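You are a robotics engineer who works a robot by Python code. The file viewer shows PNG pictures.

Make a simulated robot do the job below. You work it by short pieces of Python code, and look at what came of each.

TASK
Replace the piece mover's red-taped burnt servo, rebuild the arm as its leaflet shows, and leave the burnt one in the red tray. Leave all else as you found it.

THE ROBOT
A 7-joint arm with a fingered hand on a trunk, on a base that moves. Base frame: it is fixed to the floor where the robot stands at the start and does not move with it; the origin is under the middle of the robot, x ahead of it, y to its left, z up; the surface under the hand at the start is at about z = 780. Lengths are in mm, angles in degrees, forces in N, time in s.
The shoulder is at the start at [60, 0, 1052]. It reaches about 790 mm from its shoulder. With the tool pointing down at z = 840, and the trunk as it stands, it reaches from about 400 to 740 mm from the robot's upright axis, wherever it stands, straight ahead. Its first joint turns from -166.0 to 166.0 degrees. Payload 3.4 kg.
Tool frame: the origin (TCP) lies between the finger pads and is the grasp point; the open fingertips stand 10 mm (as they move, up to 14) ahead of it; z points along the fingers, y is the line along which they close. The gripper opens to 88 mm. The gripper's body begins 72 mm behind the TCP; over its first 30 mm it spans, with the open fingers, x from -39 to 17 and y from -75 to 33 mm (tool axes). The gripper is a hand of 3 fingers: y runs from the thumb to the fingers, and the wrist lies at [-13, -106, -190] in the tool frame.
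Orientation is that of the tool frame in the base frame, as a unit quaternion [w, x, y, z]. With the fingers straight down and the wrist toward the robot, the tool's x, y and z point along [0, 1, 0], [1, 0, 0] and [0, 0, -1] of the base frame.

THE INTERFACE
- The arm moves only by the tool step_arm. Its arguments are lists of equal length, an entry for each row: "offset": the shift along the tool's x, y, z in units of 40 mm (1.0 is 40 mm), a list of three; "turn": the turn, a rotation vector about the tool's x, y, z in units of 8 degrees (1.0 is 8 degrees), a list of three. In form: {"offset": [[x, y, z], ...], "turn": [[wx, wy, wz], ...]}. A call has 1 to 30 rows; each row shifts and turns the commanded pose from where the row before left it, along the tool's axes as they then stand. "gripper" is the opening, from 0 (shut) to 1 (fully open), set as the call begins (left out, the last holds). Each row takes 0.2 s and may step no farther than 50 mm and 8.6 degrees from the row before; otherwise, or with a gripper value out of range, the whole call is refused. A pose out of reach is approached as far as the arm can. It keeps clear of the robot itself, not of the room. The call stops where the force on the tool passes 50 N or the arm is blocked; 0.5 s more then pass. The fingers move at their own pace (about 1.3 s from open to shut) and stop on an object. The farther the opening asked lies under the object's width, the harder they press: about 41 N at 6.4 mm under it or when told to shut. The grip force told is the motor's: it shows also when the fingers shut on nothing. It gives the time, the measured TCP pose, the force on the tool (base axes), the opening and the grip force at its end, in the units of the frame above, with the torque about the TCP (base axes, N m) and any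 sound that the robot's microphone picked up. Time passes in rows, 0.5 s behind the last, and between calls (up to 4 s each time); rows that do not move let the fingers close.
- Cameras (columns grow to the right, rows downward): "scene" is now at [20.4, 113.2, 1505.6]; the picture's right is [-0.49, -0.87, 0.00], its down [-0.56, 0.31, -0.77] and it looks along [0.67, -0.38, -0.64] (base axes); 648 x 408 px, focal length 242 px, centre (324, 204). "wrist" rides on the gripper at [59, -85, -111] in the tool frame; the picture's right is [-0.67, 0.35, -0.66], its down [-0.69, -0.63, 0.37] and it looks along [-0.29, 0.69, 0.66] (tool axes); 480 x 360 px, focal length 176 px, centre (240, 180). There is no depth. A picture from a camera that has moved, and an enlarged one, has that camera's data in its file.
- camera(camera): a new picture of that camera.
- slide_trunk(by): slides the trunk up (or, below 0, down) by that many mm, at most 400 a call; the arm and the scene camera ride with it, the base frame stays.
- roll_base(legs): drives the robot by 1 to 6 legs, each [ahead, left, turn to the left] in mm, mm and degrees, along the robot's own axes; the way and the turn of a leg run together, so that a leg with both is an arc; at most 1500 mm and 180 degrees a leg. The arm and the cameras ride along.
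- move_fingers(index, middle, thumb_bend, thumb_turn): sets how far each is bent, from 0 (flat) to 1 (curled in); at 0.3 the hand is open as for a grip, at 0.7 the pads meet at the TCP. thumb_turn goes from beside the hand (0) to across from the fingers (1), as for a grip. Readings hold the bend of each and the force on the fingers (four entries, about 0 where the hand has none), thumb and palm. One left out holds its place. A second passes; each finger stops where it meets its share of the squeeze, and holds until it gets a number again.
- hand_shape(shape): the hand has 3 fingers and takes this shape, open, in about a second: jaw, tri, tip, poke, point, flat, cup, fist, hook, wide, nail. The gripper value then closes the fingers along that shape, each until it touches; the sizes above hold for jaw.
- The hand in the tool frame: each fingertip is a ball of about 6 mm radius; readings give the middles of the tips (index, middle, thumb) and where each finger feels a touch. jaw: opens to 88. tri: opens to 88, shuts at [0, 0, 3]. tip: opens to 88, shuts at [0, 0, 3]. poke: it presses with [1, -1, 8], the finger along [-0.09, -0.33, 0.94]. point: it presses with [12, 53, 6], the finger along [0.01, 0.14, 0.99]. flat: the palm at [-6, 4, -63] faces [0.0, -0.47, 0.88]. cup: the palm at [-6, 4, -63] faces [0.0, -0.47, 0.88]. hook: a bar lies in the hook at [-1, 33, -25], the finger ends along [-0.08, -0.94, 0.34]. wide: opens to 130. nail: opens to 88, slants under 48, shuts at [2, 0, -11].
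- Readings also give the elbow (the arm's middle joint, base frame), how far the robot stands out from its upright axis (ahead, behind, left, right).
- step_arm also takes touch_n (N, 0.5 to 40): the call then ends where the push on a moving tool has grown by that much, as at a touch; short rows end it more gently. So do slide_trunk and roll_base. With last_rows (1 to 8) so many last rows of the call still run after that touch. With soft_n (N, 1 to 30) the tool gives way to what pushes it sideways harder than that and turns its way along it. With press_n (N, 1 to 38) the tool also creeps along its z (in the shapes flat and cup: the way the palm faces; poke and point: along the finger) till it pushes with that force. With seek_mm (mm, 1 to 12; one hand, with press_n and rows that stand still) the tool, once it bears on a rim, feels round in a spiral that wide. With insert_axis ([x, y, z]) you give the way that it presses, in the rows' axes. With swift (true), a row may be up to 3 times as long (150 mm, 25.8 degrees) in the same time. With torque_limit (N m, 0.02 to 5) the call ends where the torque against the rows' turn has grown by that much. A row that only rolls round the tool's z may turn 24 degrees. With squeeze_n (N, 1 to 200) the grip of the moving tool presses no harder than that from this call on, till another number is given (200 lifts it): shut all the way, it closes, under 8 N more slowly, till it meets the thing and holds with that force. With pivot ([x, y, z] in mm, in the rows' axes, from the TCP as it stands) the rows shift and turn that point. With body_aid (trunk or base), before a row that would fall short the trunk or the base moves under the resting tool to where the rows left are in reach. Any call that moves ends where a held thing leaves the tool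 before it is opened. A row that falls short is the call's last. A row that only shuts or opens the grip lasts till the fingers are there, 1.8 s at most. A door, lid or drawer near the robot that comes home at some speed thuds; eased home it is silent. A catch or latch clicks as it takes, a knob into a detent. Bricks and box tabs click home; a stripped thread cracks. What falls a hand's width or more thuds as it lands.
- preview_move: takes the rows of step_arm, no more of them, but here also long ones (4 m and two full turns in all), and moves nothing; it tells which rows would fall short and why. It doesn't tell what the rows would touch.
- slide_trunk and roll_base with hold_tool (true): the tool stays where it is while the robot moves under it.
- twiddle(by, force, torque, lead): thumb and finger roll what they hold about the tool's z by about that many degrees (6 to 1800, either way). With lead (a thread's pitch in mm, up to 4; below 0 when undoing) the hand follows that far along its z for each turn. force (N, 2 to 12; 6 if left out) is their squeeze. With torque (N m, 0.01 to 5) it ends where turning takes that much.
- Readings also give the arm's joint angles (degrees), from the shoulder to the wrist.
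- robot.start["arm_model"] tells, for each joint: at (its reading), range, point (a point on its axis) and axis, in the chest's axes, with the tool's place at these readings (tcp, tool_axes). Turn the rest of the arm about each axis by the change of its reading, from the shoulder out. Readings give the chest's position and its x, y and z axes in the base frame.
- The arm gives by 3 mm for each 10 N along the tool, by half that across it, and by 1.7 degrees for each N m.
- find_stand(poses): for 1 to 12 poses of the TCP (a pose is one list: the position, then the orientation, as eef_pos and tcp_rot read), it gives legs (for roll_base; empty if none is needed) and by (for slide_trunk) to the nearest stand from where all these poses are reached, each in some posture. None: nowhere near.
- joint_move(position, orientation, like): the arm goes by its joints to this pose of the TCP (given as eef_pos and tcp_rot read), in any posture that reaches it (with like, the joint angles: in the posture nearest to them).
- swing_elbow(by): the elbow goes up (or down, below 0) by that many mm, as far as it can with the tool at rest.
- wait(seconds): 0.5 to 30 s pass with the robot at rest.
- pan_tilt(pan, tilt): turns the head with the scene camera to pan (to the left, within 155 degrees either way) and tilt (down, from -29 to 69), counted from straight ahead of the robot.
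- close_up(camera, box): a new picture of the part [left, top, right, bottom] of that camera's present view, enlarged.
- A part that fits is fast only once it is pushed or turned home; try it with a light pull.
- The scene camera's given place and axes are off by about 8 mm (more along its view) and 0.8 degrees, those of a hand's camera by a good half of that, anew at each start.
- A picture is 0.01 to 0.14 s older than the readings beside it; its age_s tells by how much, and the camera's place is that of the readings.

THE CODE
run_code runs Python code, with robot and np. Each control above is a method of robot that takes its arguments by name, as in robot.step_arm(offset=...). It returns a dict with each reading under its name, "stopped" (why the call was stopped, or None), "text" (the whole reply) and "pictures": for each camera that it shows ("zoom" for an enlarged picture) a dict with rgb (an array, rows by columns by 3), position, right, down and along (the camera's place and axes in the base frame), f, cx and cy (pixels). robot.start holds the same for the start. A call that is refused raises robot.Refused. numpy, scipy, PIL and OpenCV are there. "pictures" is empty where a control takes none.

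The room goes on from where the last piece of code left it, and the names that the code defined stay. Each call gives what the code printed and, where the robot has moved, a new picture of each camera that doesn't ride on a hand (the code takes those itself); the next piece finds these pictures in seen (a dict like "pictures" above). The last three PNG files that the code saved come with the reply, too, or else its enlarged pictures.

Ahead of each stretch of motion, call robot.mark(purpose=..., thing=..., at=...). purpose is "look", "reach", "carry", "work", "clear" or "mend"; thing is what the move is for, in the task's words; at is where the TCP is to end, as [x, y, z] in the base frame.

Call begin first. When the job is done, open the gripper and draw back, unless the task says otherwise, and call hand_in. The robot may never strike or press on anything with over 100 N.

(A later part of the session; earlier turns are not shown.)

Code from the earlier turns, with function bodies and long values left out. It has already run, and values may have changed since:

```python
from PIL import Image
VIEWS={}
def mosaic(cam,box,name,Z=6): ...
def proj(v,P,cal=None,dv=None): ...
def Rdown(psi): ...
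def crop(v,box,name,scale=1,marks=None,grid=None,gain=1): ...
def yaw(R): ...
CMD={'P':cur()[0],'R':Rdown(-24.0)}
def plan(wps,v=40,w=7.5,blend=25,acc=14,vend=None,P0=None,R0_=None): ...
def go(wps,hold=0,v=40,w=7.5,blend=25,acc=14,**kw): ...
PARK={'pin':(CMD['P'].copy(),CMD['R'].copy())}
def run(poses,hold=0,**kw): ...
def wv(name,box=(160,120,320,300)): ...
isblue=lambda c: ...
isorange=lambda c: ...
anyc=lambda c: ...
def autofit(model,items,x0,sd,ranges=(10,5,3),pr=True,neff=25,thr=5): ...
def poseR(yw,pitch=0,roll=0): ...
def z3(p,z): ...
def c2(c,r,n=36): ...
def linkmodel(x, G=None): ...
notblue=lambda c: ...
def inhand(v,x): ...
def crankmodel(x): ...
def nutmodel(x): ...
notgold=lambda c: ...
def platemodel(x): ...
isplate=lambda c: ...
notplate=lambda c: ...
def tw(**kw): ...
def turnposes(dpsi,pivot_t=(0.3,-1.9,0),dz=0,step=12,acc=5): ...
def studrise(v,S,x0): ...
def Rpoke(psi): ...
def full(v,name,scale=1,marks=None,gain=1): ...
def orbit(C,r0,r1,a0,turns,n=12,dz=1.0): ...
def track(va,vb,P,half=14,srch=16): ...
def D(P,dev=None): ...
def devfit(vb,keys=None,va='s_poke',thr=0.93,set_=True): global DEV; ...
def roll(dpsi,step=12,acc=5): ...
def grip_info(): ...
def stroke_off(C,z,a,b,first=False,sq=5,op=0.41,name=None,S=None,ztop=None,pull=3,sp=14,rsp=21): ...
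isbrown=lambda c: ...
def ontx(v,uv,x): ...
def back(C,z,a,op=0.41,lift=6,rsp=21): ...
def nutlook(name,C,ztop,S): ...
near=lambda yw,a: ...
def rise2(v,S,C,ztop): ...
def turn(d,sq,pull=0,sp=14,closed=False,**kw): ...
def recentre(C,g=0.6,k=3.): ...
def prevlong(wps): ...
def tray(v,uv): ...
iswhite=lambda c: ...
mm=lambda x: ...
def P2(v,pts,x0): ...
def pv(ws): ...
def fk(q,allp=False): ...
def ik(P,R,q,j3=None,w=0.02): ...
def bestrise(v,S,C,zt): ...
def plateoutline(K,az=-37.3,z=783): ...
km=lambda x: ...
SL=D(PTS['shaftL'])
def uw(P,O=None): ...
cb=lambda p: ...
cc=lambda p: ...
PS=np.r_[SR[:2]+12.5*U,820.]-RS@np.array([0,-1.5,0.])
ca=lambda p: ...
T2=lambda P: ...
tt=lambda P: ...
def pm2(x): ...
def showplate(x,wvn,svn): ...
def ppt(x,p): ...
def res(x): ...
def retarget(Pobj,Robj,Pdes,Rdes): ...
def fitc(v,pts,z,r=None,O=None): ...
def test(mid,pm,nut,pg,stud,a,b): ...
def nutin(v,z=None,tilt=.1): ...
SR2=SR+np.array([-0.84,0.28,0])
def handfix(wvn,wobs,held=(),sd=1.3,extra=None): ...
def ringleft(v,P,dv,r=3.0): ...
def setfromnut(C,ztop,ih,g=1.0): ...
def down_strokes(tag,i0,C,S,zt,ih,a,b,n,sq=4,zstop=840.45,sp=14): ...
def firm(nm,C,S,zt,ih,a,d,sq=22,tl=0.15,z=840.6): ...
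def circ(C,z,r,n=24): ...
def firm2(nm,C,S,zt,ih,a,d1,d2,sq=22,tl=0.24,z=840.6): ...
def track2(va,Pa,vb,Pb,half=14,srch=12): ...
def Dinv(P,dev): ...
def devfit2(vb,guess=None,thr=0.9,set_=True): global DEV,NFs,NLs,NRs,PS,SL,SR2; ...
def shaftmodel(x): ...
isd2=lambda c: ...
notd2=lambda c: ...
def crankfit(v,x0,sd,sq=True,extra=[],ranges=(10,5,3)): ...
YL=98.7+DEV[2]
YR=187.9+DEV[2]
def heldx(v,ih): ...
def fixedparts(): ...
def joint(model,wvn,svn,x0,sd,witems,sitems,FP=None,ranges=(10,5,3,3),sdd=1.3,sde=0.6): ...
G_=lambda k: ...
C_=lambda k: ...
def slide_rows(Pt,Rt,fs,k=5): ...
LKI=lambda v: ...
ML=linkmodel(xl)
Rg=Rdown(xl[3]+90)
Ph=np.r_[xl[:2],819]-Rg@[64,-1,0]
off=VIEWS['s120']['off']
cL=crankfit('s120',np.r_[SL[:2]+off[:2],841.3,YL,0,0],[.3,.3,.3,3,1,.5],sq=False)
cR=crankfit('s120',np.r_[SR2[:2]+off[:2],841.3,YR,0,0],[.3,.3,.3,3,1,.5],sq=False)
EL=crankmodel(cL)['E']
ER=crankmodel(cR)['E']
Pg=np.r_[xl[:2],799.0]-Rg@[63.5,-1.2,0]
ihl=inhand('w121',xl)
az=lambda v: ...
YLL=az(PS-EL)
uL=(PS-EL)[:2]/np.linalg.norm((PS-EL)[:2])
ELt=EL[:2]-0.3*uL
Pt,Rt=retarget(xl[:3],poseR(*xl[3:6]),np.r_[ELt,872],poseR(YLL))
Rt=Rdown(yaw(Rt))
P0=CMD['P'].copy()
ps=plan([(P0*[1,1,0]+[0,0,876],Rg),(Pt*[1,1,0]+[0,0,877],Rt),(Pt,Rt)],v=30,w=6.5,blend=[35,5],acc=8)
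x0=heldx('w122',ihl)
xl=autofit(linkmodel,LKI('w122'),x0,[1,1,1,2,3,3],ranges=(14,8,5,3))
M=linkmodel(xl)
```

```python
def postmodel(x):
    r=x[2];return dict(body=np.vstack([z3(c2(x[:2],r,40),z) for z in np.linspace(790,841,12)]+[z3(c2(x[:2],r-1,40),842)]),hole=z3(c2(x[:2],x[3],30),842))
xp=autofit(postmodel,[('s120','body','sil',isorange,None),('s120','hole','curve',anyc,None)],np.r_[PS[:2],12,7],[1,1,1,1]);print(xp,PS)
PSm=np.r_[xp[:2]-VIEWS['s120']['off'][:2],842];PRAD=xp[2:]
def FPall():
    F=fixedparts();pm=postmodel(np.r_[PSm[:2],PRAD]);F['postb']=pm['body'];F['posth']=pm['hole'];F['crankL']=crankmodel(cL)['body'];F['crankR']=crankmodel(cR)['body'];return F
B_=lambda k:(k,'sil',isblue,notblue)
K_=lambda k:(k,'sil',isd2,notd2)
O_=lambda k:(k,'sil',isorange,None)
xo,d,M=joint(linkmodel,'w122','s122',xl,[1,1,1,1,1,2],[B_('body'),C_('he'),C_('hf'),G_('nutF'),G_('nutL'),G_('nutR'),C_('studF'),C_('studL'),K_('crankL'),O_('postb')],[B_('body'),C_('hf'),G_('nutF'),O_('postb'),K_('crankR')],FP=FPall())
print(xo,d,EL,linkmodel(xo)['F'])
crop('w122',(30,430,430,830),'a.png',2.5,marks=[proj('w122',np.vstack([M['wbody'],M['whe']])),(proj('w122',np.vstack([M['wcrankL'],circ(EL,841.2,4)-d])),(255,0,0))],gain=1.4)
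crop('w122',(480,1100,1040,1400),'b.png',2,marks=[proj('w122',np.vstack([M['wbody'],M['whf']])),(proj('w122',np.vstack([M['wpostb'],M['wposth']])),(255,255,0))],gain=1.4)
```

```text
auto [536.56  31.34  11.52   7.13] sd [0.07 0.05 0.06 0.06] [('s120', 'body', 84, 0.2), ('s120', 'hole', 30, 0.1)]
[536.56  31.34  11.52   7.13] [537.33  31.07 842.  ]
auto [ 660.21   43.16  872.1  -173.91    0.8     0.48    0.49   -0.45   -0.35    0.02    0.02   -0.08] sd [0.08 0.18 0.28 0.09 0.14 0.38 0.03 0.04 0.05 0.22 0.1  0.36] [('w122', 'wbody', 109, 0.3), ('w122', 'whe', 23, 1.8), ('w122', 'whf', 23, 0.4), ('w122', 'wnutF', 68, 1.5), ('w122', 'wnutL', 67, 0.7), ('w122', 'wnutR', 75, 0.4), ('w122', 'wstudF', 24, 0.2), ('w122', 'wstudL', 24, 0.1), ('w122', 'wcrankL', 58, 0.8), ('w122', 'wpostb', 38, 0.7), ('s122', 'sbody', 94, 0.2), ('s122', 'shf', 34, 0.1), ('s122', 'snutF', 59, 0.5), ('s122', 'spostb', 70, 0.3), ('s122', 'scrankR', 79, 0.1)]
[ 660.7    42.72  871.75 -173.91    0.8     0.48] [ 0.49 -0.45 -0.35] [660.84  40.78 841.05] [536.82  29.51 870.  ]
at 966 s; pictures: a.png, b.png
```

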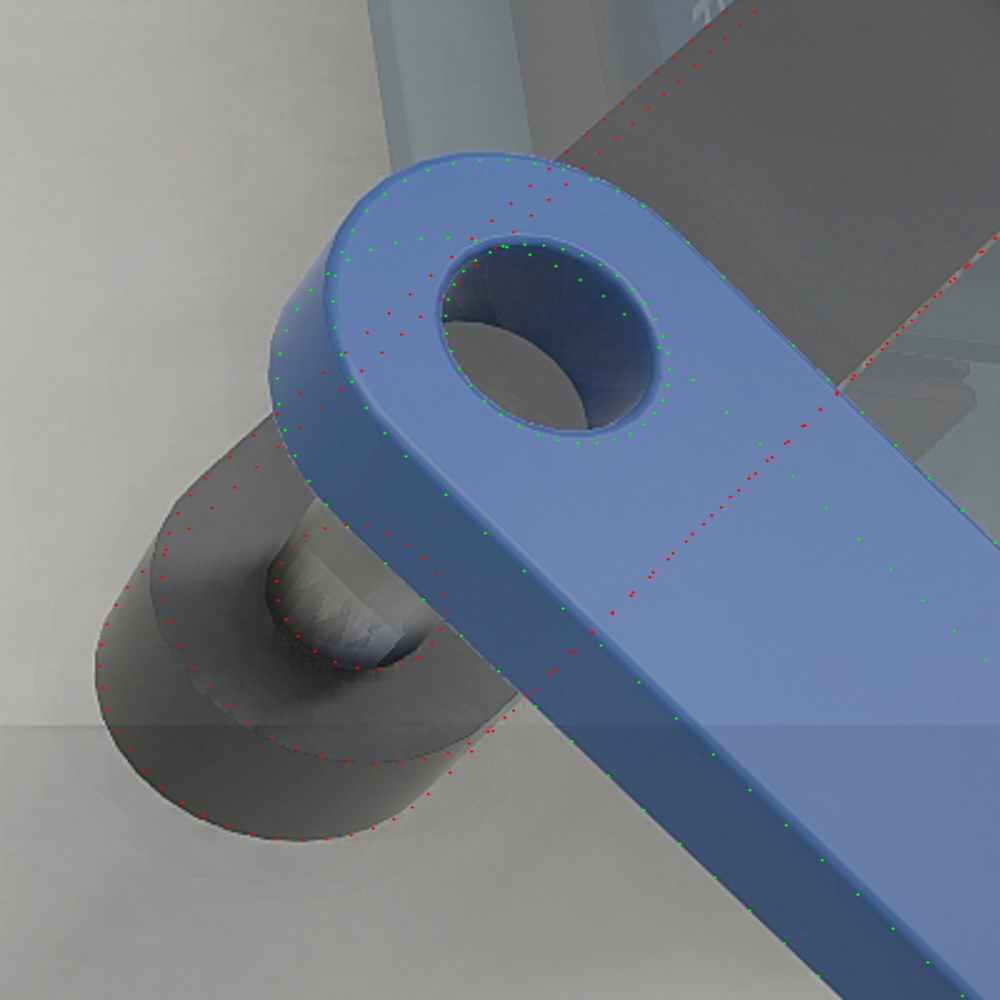

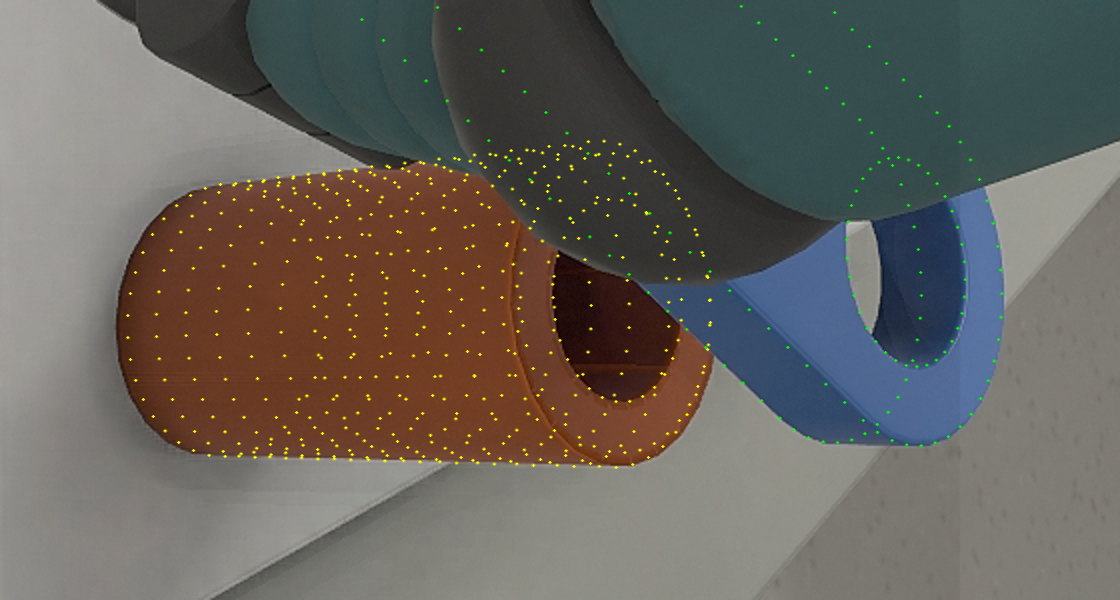

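```python
CMD['P']=CMD['P']+d;CMD['var']=0.15**2
ihl=inhand('w122',np.r_[xo[:3]-d,xo[3:]])
YLL=az(PSm-EL)
Pt,Rt=retarget(xo[:3],poseR(*xo[3:6]),np.r_[EL[:2],850.0],poseR(YLL,0,0.2));print(Pt,yaw(Rt))
ps=slide_rows(Pt,Rt,(.07,.14,.22,.30,.38,.48,.6,.72,.84,.94,1),k=5)
r=run(ps,hold=1,touch_n=2);grip_info()
wv('w123',box=(120,60,360,300));x0=heldx('w123',ihl);xl=autofit(linkmodel,[('w123',*B_('body')),('w123',*C_('hf'))],x0,[1,1,1,2,3,3],ranges=(14,8,5,3));print(x0,inhand('w123',xl))
mosaic('scene',[160,220,376,356],'s123')
A=crop('w123',(30,380,430,780),None,1.5,gain=1.4);B=crop('w123',(700,1050,1100,1440),None,1.5,gain=1.4)
Image.fromarray(np.hstack([A[:585],B[:585]])).save('a.png')
crop('s123',(500,500,680,680),'b.png',5,gain=1.4)
```

```text
[597.09  33.44 849.41] -84.38615321213281
t 968.5 stop: None | P [596.3  33.3 850.2] est [597.03  33.42 849.47] yaw -84.39 tilt [-0.92  0.07] err [-0.79 -0.14  0.79] F [-0.3 -0.3 -0.7] T [-0.01, 0.0, 0.0] w 15.5 ff 9.8
  >> ['touch: [[5.7, 8.5, 3.2], [-9.3, 8.6, 3.4], [0.2, -11.5, 1.6]]']
   tips [4.9, 12.5, 3.0] [0.0, -16.4, 1.6] touch [[5.7, 8.5, 3.2], [-9.3, 8.6, 3.4], [0.2, -11.5, 1.6]] ff 5.8 0.0 J [-96.5, 79.9, -82.0, 108.1, 49.6, 59.0, 62.2] 
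auto [ 661.11   41.22  850.55 -175.44    0.17   -0.26] sd [0.14 0.25 0.39 0.14 0.22 0.46] [('w123', 'body', 120, 0.3), ('w123', 'hf', 23, 0.2)]
[ 660.77   40.63  850.12 -175.79    0.07    0.2 ] (array([64.53, -1.49, -1.99]), array([[-1.  , -0.02, -0.02],
       [-0.02,  1.  , -0.  ],
       [ 0.02, -0.  , -1.  ]]))
at 968 s; pictures: scene, a.png, b.png
```

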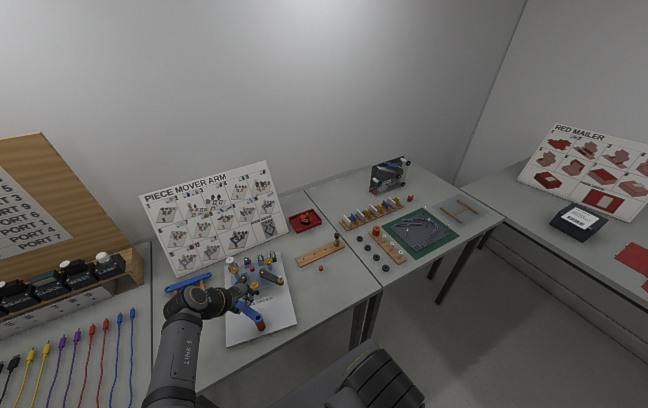

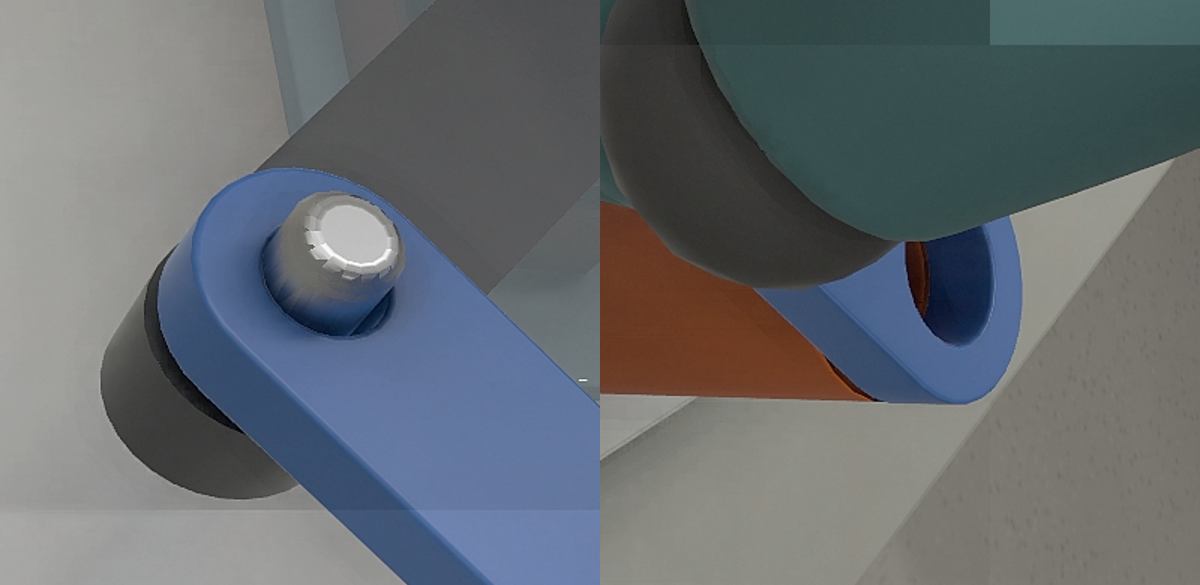

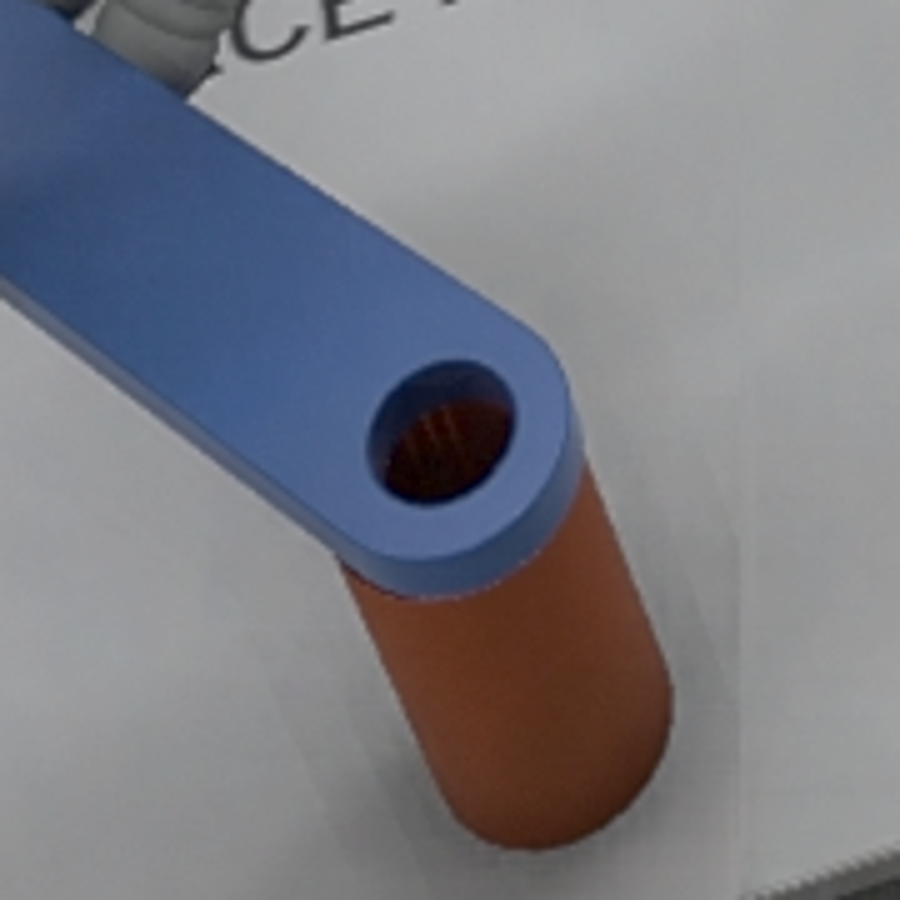

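```python
xo,d,M=joint(linkmodel,'w123','s123',xl,[1,1,1,1,1,2],[B_('body'),C_('hf'),G_('nutF'),G_('nutL'),C_('studF'),C_('studL'),O_('postb')],[B_('body'),C_('hf'),G_('nutF'),O_('postb'),K_('crankR')],FP=FPall())
print(xo,d,EL,linkmodel(xo)['F'],PSm)
e=PSm[:2]-linkmodel(xo)['F'][:2];print('front err',e)
CMD['P']=CMD['P']+d
Fz=linkmodel(xo)['F'][2]
yw=az(PSm-xo[:3])
Pt,Rt=retarget(xo[:3],poseR(*xo[3:6]),np.r_[xo[:2],849.0],poseR(yw,-0.25,xo[5]*.5));print(Pt-CMD['P'],yaw(Rt)-yaw(CMD['R']))
r=run(slide_rows(Pt,Rt,(.3,.65,1),k=3),hold=1,touch_n=2);grip_info()
r=run([],hold=2,gripper=0.38);grip_info()
mosaic('scene',[160,220,376,356],'s124');devfit2('s124',set_=False)
xs=autofit(linkmodel,[('s124',*B_('body')),('s124',*C_('hf'))],np.r_[EL[:2],849.3,yw,-.25,0],[.6,.6,.2,1,.1,.3]);print(linkmodel(xs)['F']-VIEWS['s124']['off'],PSm)
crop('s124',(500,500,680,680),'b.png',5,gain=1.4)
```

```text
auto [ 660.66   41.07  850.36 -175.37    0.26    0.06   -0.89   -0.17    0.01    0.22   -0.11   -0.31] sd [0.08 0.21 0.32 0.1  0.16 0.43 0.03 0.03 0.04 0.22 0.1  0.35] [('w123', 'wbody', 109, 0.4), ('w123', 'whf', 23, 0.3), ('w123', 'wnutF', 67, 0.8), ('w123', 'wnutL', 50, 0.8), ('w123', 'wstudF', 24, 0.3), ('w123', 'wstudL', 23, 0.2), ('w123', 'wpostb', 28, 0.3), ('s123', 'sbody', 99, 0.2), ('s123', 'shf', 36, 0.1), ('s123', 'snutF', 69, 0.4), ('s123', 'spostb', 53, 0.2), ('s123', 'scrankR', 78, 0.1)]
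[ 659.77   40.9   850.37 -175.37    0.26    0.06] [-0.89 -0.17  0.01] [660.84  40.78 841.05] [535.58  30.84 849.8 ] [536.57  31.35 842.  ]
front err [0.99 0.51]
[-0.03  0.22 -0.79] -0.19849195787911356
t 969.4 stop: None | P [597.3  33.9 849.9] est [596.18  33.51 848.76] yaw -84.39 tilt [-1.61  0.15] err [1.22 0.42 1.23] F [-0.3 -0.4 -0.7] T [-0.01, -0.02, 0.0] w 15.5 ff 10.0
  >> ['touch: [[5.0, 8.2, 3.6], [-9.0, 8.1, 3.5], [0.3, -11.9, 1.8]]']
   tips [4.9, 12.5, 3.0] [0.0, -16.4, 1.6] touch [[5.0, 8.2, 3.6], [-9.0, 8.1, 3.5], [0.3, -11.9, 1.8]] ff 5.7 0.1 J [-96.0, 79.9, -81.8, 107.5, 49.3, 59.6, 62.2] 
t 971.0 stop: None | P [597.2  33.7 849.8] est [596.26  33.53 848.84] yaw -84.39 tilt [-1.61  0.15] err [1.02 0.19 1.04] F [-0.09 -0.15  0.19] T [-0.01, 0.01, 0.02] w 31.8 ff 0.0
   tips [5.2, 21.5, 2.1] [0.5, -24.3, 3.0] touch None ff 0.0 0.0 J [-96.0, 79.9, -81.8, 107.5, 49.3, 59.6, 62.1] 
dev [-13.11   5.37   1.41] fixed off [ 0.07  0.05 -0.  ] 3 {'bFL': 0.08, 'bFR': 0.02, 'motor': 0.32, 'txt2': 0.07, 'studF': 0.12, 'knob': 1.0, 'blue': 0.08, 'bBR': 0.31}
auto [ 660.01   40.96  849.25 -175.41   -0.23   -0.02] sd [0.16 0.17 0.2  0.09 0.1  0.29] [('s124', 'body', 104, 0.1), ('s124', 'hf', 36, 0.1)]
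[535.73  30.94 849.75] [536.57  31.35 842.  ]
at 971 s; pictures: scene, b.png
```

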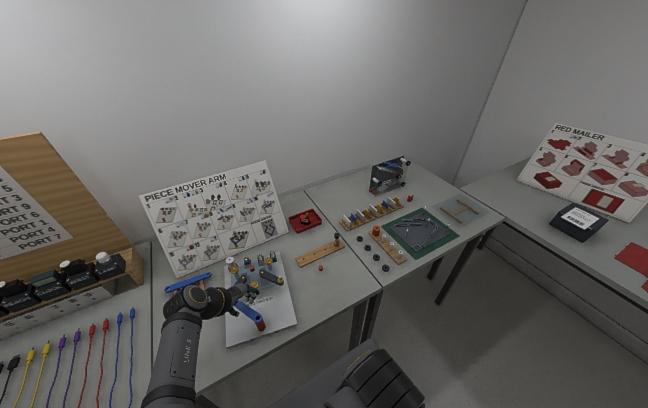

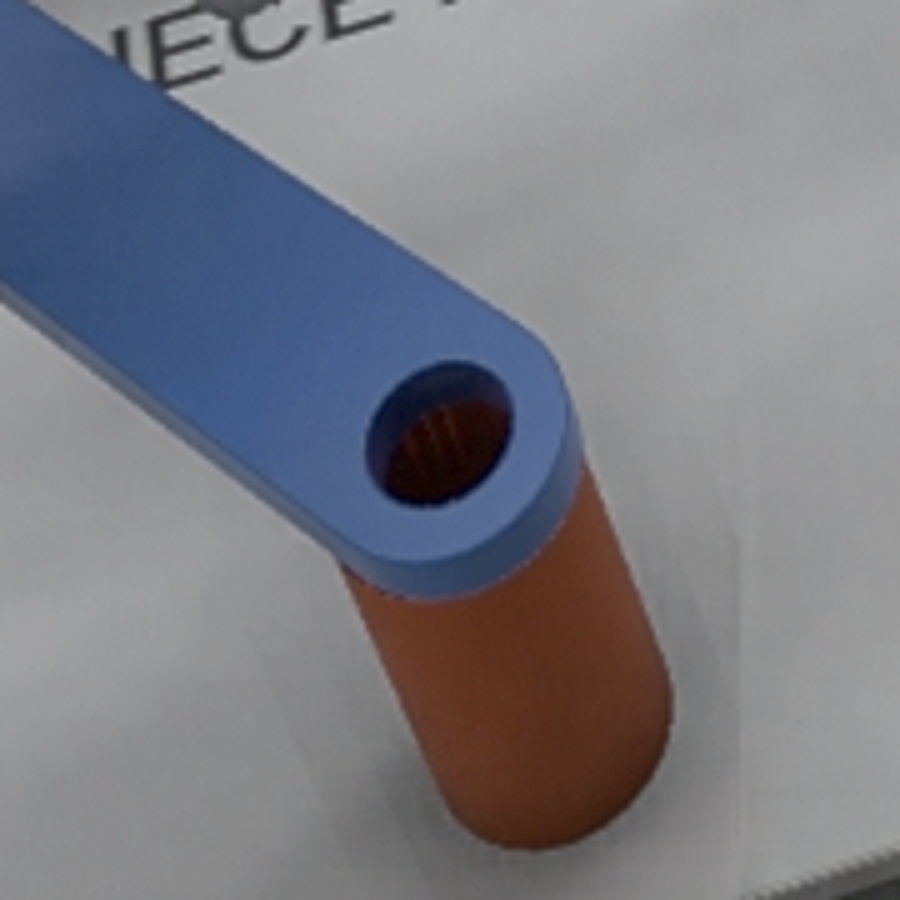

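```python
xLL=xs.copy();xLL[:3]-=VIEWS['s124']['off']
xl=PARK['linkRx'];Rg=Rdown(xl[3]-90)
Ph=np.r_[xl[:2],819]-Rg@[-65.5,-1,0];P0=CMD['P'].copy()
ps=plan([(P0+[0,0,36],Rdown(-82)),(Ph*[1,1,0]+[0,0,882],Rg),(Ph,Rg)],v=38,w=7.5,blend=[14,32],acc=10)
print(len(ps),pv(ps),Ph,yaw(Rg));assert 'every' in pv(ps)
robot.mark(purpose='reach',thing='upper (right) link',at=(Ph-[0,0,20]).tolist())
r=run(ps,hold=1);grip_info()
wv('w125',box=(120,60,360,300));xl=autofit(linkmodel,[('w125',*B_('body')),('w125',*C_('hf'))],xl,[2,2,.2,3,.1,.1])
M=linkmodel(xl);full('w125','a.png',.8,marks=[proj('w125',np.vstack([M['body'],M['he'],M['hf']]))],gain=1.3)
```

```text
14 every row is in reach [842.96  76.62 819.  ] -28.140120111197415
t 974.3 stop: None | P [843.1  74.8 818.3] est [843.06  75.26 818.48] yaw -28.15 tilt [ 0.22 -0.14] err [ 0.14 -1.82 -0.7 ] F [ 1.  -0.8  0.3] T [0.03, -0.01, 0.0] w 32.0 ff 0.1
   tips [5.2, 21.5, 2.1] [0.4, -23.2, 2.7] touch None ff 0.1 0.1 J [-53.0, 83.6, -64.6, 44.7, 52.3, 42.2, 24.4] 
auto [811.18  19.23 799.76  61.87   0.06   0.01] sd [0.15 0.08 0.17 0.08 0.09 0.1 ] [('w125', 'body', 94, 0.3), ('w125', 'hf', 36, 0.2)]
at 974 s; pictures: scene, a.png
```

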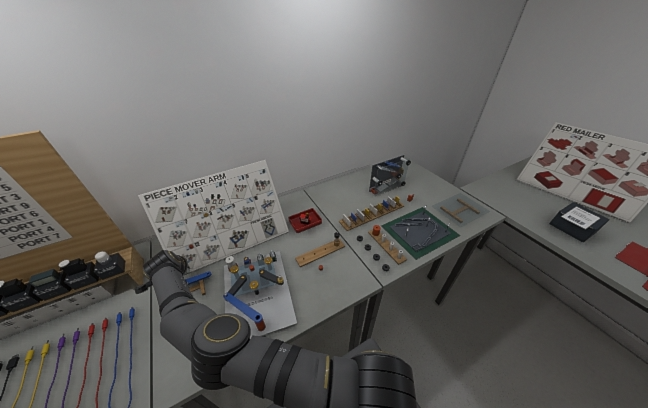

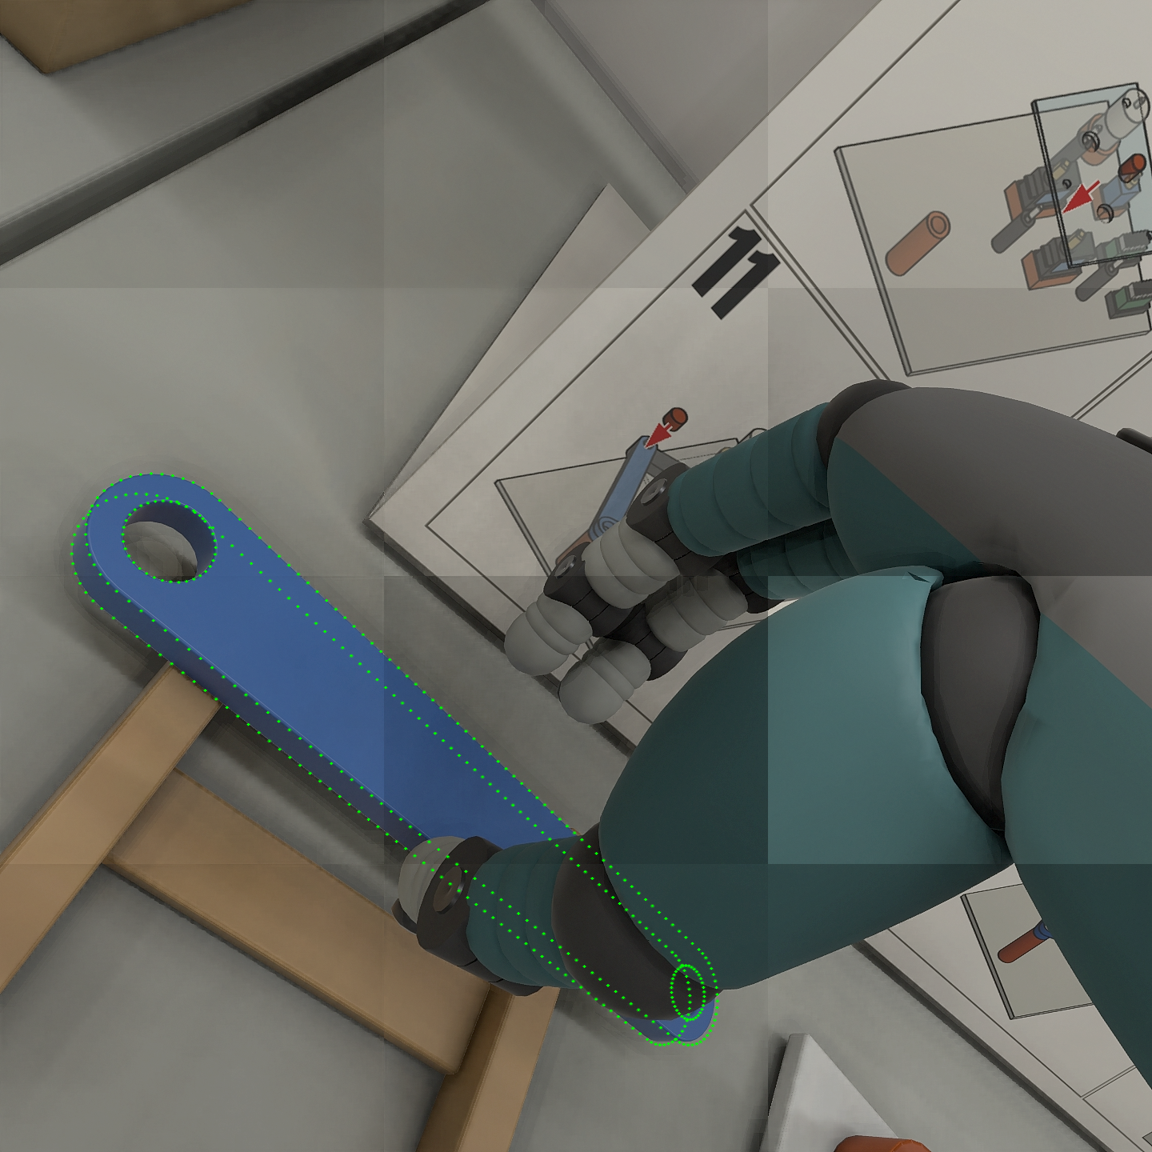

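```python
Pg=np.r_[xl[:2],799.0]-Rg@[-66,-1.2,0]
r=go([(Pg,Rg)],v=9,acc=5,touch_n=3)
r=run([],hold=2,gripper=0,squeeze_n=10);grip_info()
wv('w126',box=(120,60,360,300));xl=autofit(linkmodel,LKI('w126'),xl,[2,2,.3,3,1,2],ranges=(16,10,5,3));ihl=inhand('w126',xl);print(ihl)
M=linkmodel(xl);full('w126','a.png',.8,marks=[proj('w126',np.vstack([M['body'],M['he'],M['hf']]))],gain=1.3)
```

```text
t 975.9 stop: None | P [843.5  77.6 799.9] est [843.4   77.09 799.28] yaw -28.15 tilt [ 0.16 -0.04] err [0.14 0.74 0.9 ] F [-0.3 -0.2 -0.2] T [0.0, 0.03, 0.04] w 32.0 ff 0.0
t 977.3 stop: None | P [843.7  77.3 799.4] est [843.48  77.14 799.31] yaw -28.15 tilt [ 0.16 -0.04] err [0.3  0.21 0.12] F [0.02 0.2  0.22] T [-0.02, 0.0, 0.03] w 15.3 ff 10.1
  >> ['touch: [[5.0, 9.4, 3.1], [-9.3, 9.0, 3.6], [-0.1, -11.1, 2.0]]']
   tips [4.8, 12.7, 4.1] [-0.6, -15.2, 2.7] touch [[5.0, 9.4, 3.1], [-9.3, 9.0, 3.6], [-0.1, -11.1, 2.0]] ff 6.5 0.1 J [-52.5, 86.0, -64.0, 43.2, 52.1, 40.8, 25.9] 
auto [811.42  18.9  800.04  62.32  -0.2    0.76] sd [0.06 0.06 0.07 0.11 0.16 0.37] [('w126', 'body', 110, 0.3), ('w126', 'he', 36, 0.9), ('w126', 'hf', 36, 0.3)]
(array([-66.57,  -0.98,  -1.11]), array([[ 1.  , -0.01, -0.  ],
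       [-0.01, -1.  ,  0.01],
       [-0.  , -0.01, -1.  ]]))
at 977 s; pictures: scene, a.png
```

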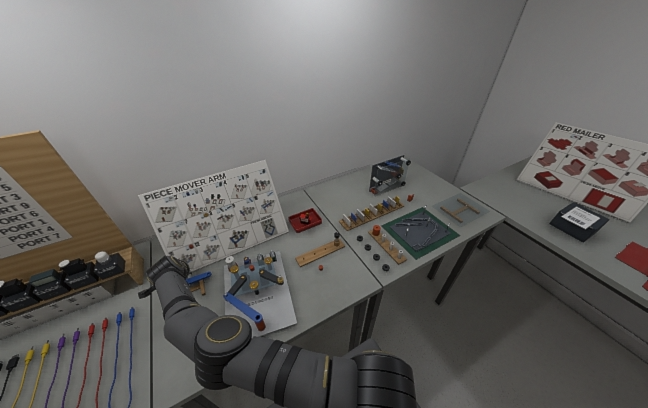

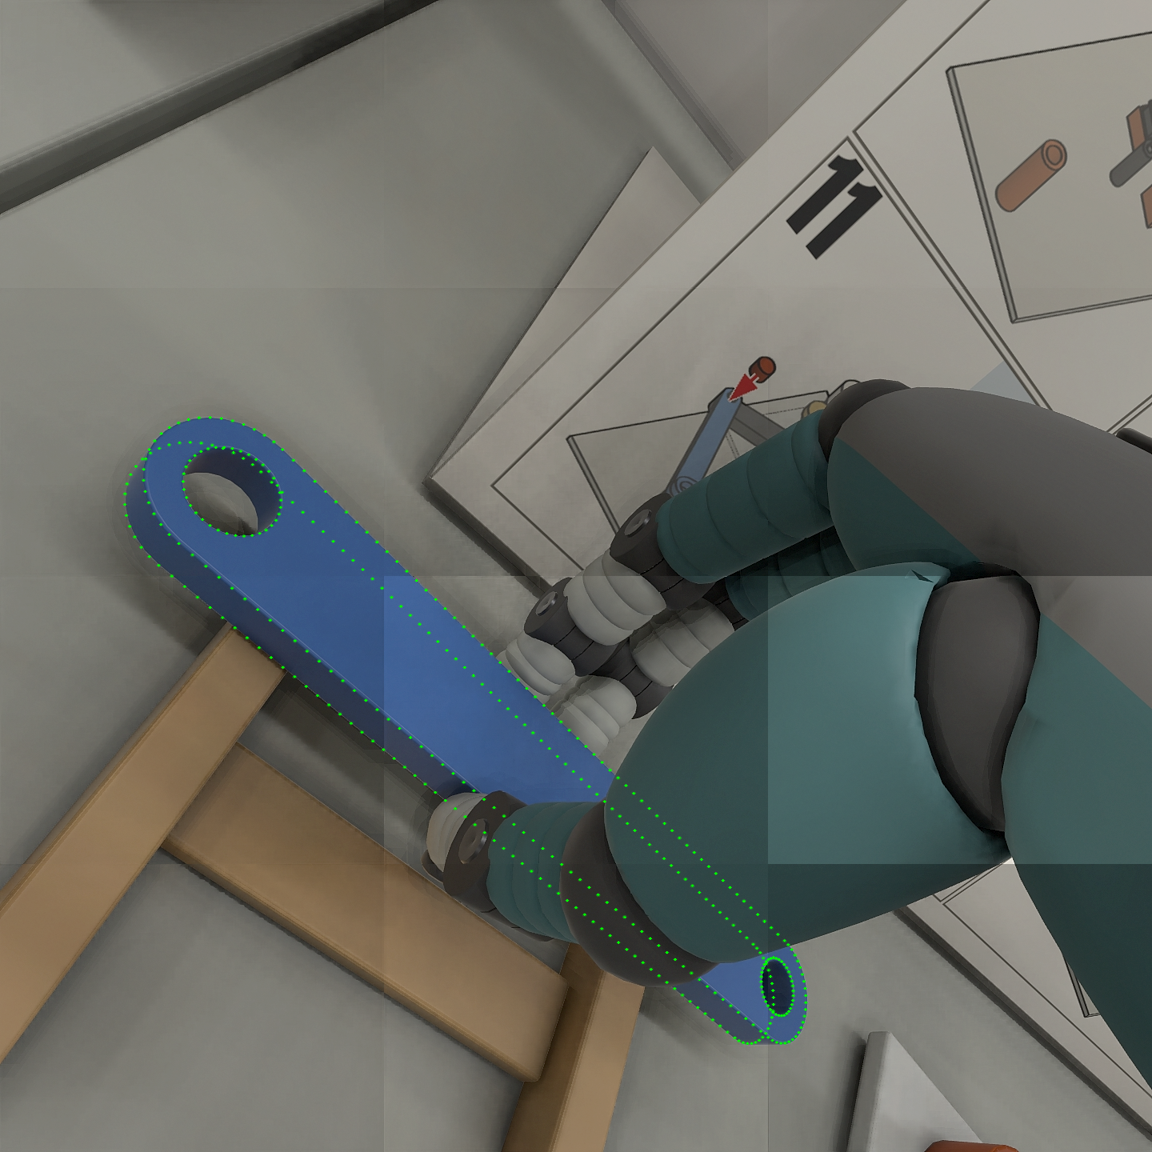

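```python
FT=(PSm[:2]+linkmodel(xLL)['F'][:2])/2
YRL=az(FT-ER[:2]);print(YRL,np.linalg.norm(FT-ER[:2]))
Pt,Rt=retarget(xl[:3],poseR(*xl[3:6]),np.r_[ER[:2],879],poseR(YRL));Rt=Rdown(yaw(Rt));print(Pt,yaw(Rt))
P0=CMD['P'].copy()
ps=plan([(P0*[1,1,0]+[0,0,886],Rg),(Pt*[1,1,0]+[0,0,885],Rt),(Pt,Rt)],v=32,w=6.5,blend=[35,6],acc=8)
print(len(ps),pv(ps));assert 'every' in pv(ps)
robot.mark(purpose='carry',thing='upper (right) link',at=(Pt-[0,0,21]).tolist())
r=run(ps,hold=1);grip_info()
wv('w127',box=(120,60,360,300));x0=heldx('w127',ihl);xl=autofit(linkmodel,LKI('w127'),x0,[1,1,1,2,3,3],ranges=(14,8,5,3));print(x0,inhand('w127',xl))
mosaic('scene',[160,220,376,356],'s127')
M=linkmodel(xl);full('w127','a.png',.8,marks=[proj('w127',np.vstack([M['body'],M['he'],M['hf']])),(proj('w127',np.vstack([circ(ER,849.5,4),circ(ER,863.6,2.7),linkmodel(xLL)['hf']])),(255,0,0))],gain=1.3)
crop('s127',(350,280,850,700),'b.png',2.4,marks=[proj('s127',np.vstack([M['body'],M['he'],M['hf']]))],gain=1.4)
```

```text
105.20253138585961 125.51489276553627
[553.04 -25.36 877.78] 14.74167200178572
17 every row is in reach
t 981.2 stop: None | P [551.5 -24.7 878. ] est [551.77 -24.82 877.96] yaw 14.54 tilt [-0.27  0.21] err [-1.54  0.66  0.22] F [ 0.4 -0.4 -0.5] T [-0.01, -0.02, 0.03] w 15.2 ff 10.1
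  >> ['touch: [[5.3, 8.9, 2.4], [-9.2, 9.6, 2.6], [0.0, -10.4, 2.3]]']
   tips [5.3, 13.2, 3.6] [-0.6, -15.2, 2.7] touch [[5.3, 8.9, 2.4], [-9.2, 9.6, 2.6], [0.0, -10.4, 2.3]] ff 6.5 0.1 J [-39.4, 11.2, -39.3, 136.0, 83.9, 27.9, -110.9] 
auto [569.13 -89.43 878.96 106.13  -0.35   1.6 ] sd [0.08 0.04 0.07 0.1  0.15 0.5 ] [('w127', 'body', 95, 0.2), ('w127', 'he', 36, 1.3), ('w127', 'hf', 32, 0.6)]
[567.78 -89.57 878.45 104.9   -0.51   1.18] (array([-66.77,   0.36,  -1.63]), array([[ 1.  , -0.03,  0.  ],
       [-0.03, -1.  ,  0.02],
       [ 0.  , -0.02, -1.  ]]))
at 981 s; pictures: scene, a.png, b.png
```

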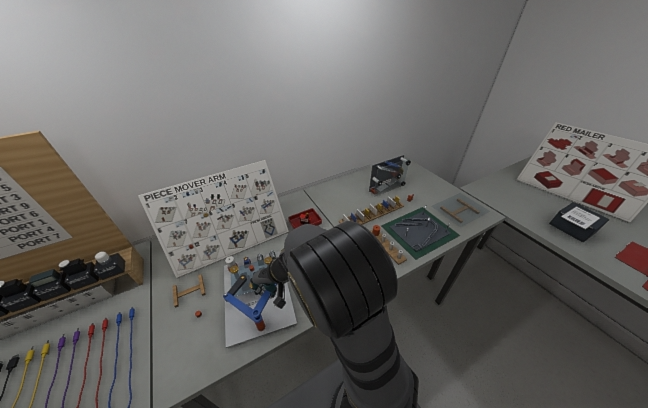

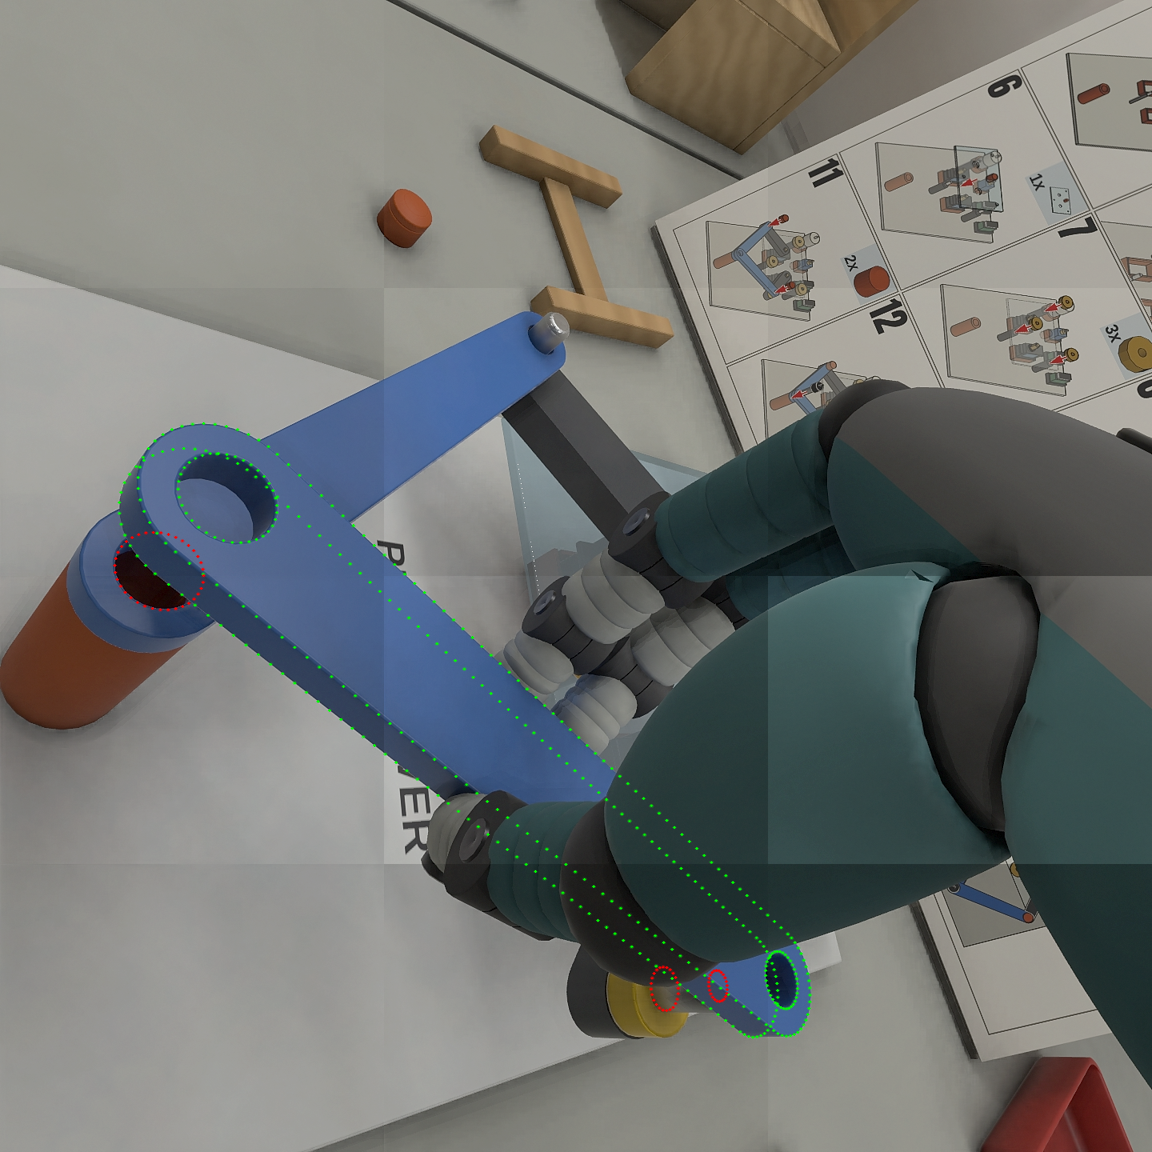

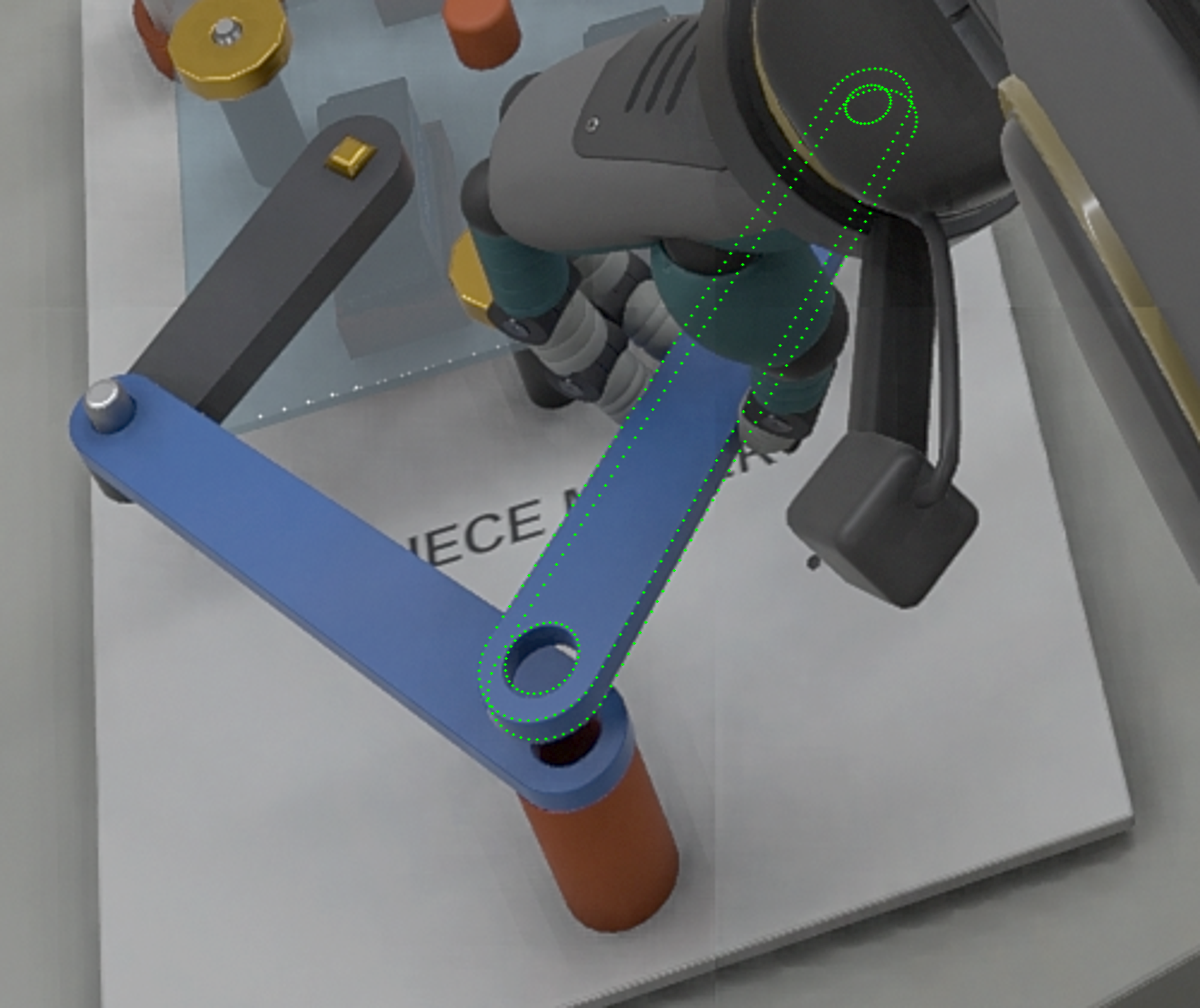

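```python
def spacermodel(x):
    return dict(body=np.vstack([z3(c2(x[:2],x[2],40),z) for z in np.linspace(841.5,x[3]-.6,5)]+[z3(c2(x[:2],x[2]-.6,40),x[3])]))
sp=autofit(spacermodel,[('s120',*G_('body')),('s124',*G_('body'))],np.r_[ER[:2],8.3,849.5],[.7,.7,1,.5]);print(sp,ER)
FP=FPall();ML=linkmodel(xLL);FP['LLb']=ML['body'];FP['LLh']=ML['hf'];FP['sp']=spacermodel(sp)['body']
xo,d,M=joint(linkmodel,'w127','s127',xl,[1,1,1,1,1,2],[B_('body'),C_('he'),C_('hf'),O_('postb'),B_('LLb'),G_('sp'),K_('crankR')],[B_('body'),C_('hf'),G_('nutL'),O_('postb'),K_('crankL'),B_('LLb')],FP=FP)
print(xo,d,ER,linkmodel(xo)['F'])
crop('w127',(680,1130,1060,1350),'a.png',3,marks=[proj('w127',np.vstack([M['wbody'],M['whe']])),(proj('w127',np.vstack([M['wcrankR'],M['wsp'],circ(sp,849.5,4)-d,circ(sp,855,4)-d])),(255,0,0))],gain=1.4)
crop('w127',(0,500,450,950),'b.png',2,marks=[proj('w127',np.vstack([M['wbody'],M['whf']])),(proj('w127',np.vstack([M['wLLb'],M['wLLh'],M['wpostb'][:40]])),(255,255,0))],gain=1.4)
```

```text
auto [568.7  -90.31   8.61 849.7 ] sd [0.11 0.08 0.06 0.32] [('s120', 'body', 56, 0.1), ('s124', 'body', 57, 0.2)]
[568.7  -90.31   8.61 849.7 ] [569.06 -89.98 841.51]
auto [569.01 -88.97 879.12 105.84   0.34   0.27  -0.24  -0.12   0.52  -0.02   0.03  -0.08] sd [0.06 0.04 0.07 0.06 0.09 0.41 0.05 0.03 0.07 0.2  0.08 0.33] [('w127', 'wbody', 95, 0.5), ('w127', 'whe', 35, 0.8), ('w127', 'whf', 28, 0.8), ('w127', 'wpostb', 26, 0.1), ('w127', 'wLLb', 124, 0.5), ('w127', 'wsp', 28, 0.8), ('w127', 'wcrankR', 19, 0.5), ('s127', 'sbody', 60, 0.1), ('s127', 'shf', 35, 0.2), ('s127', 'snutL', 86, 0.4), ('s127', 'spostb', 54, 0.3), ('s127', 'scrankL', 52, 0.4), ('s127', 'sLLb', 146, 0.1)]
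[568.78 -89.09 879.64 105.84   0.34   0.27] [-0.24 -0.12  0.52] [569.06 -89.98 841.51] [534.77  30.78 878.9 ]
at 981 s; pictures: a.png, b.png
```

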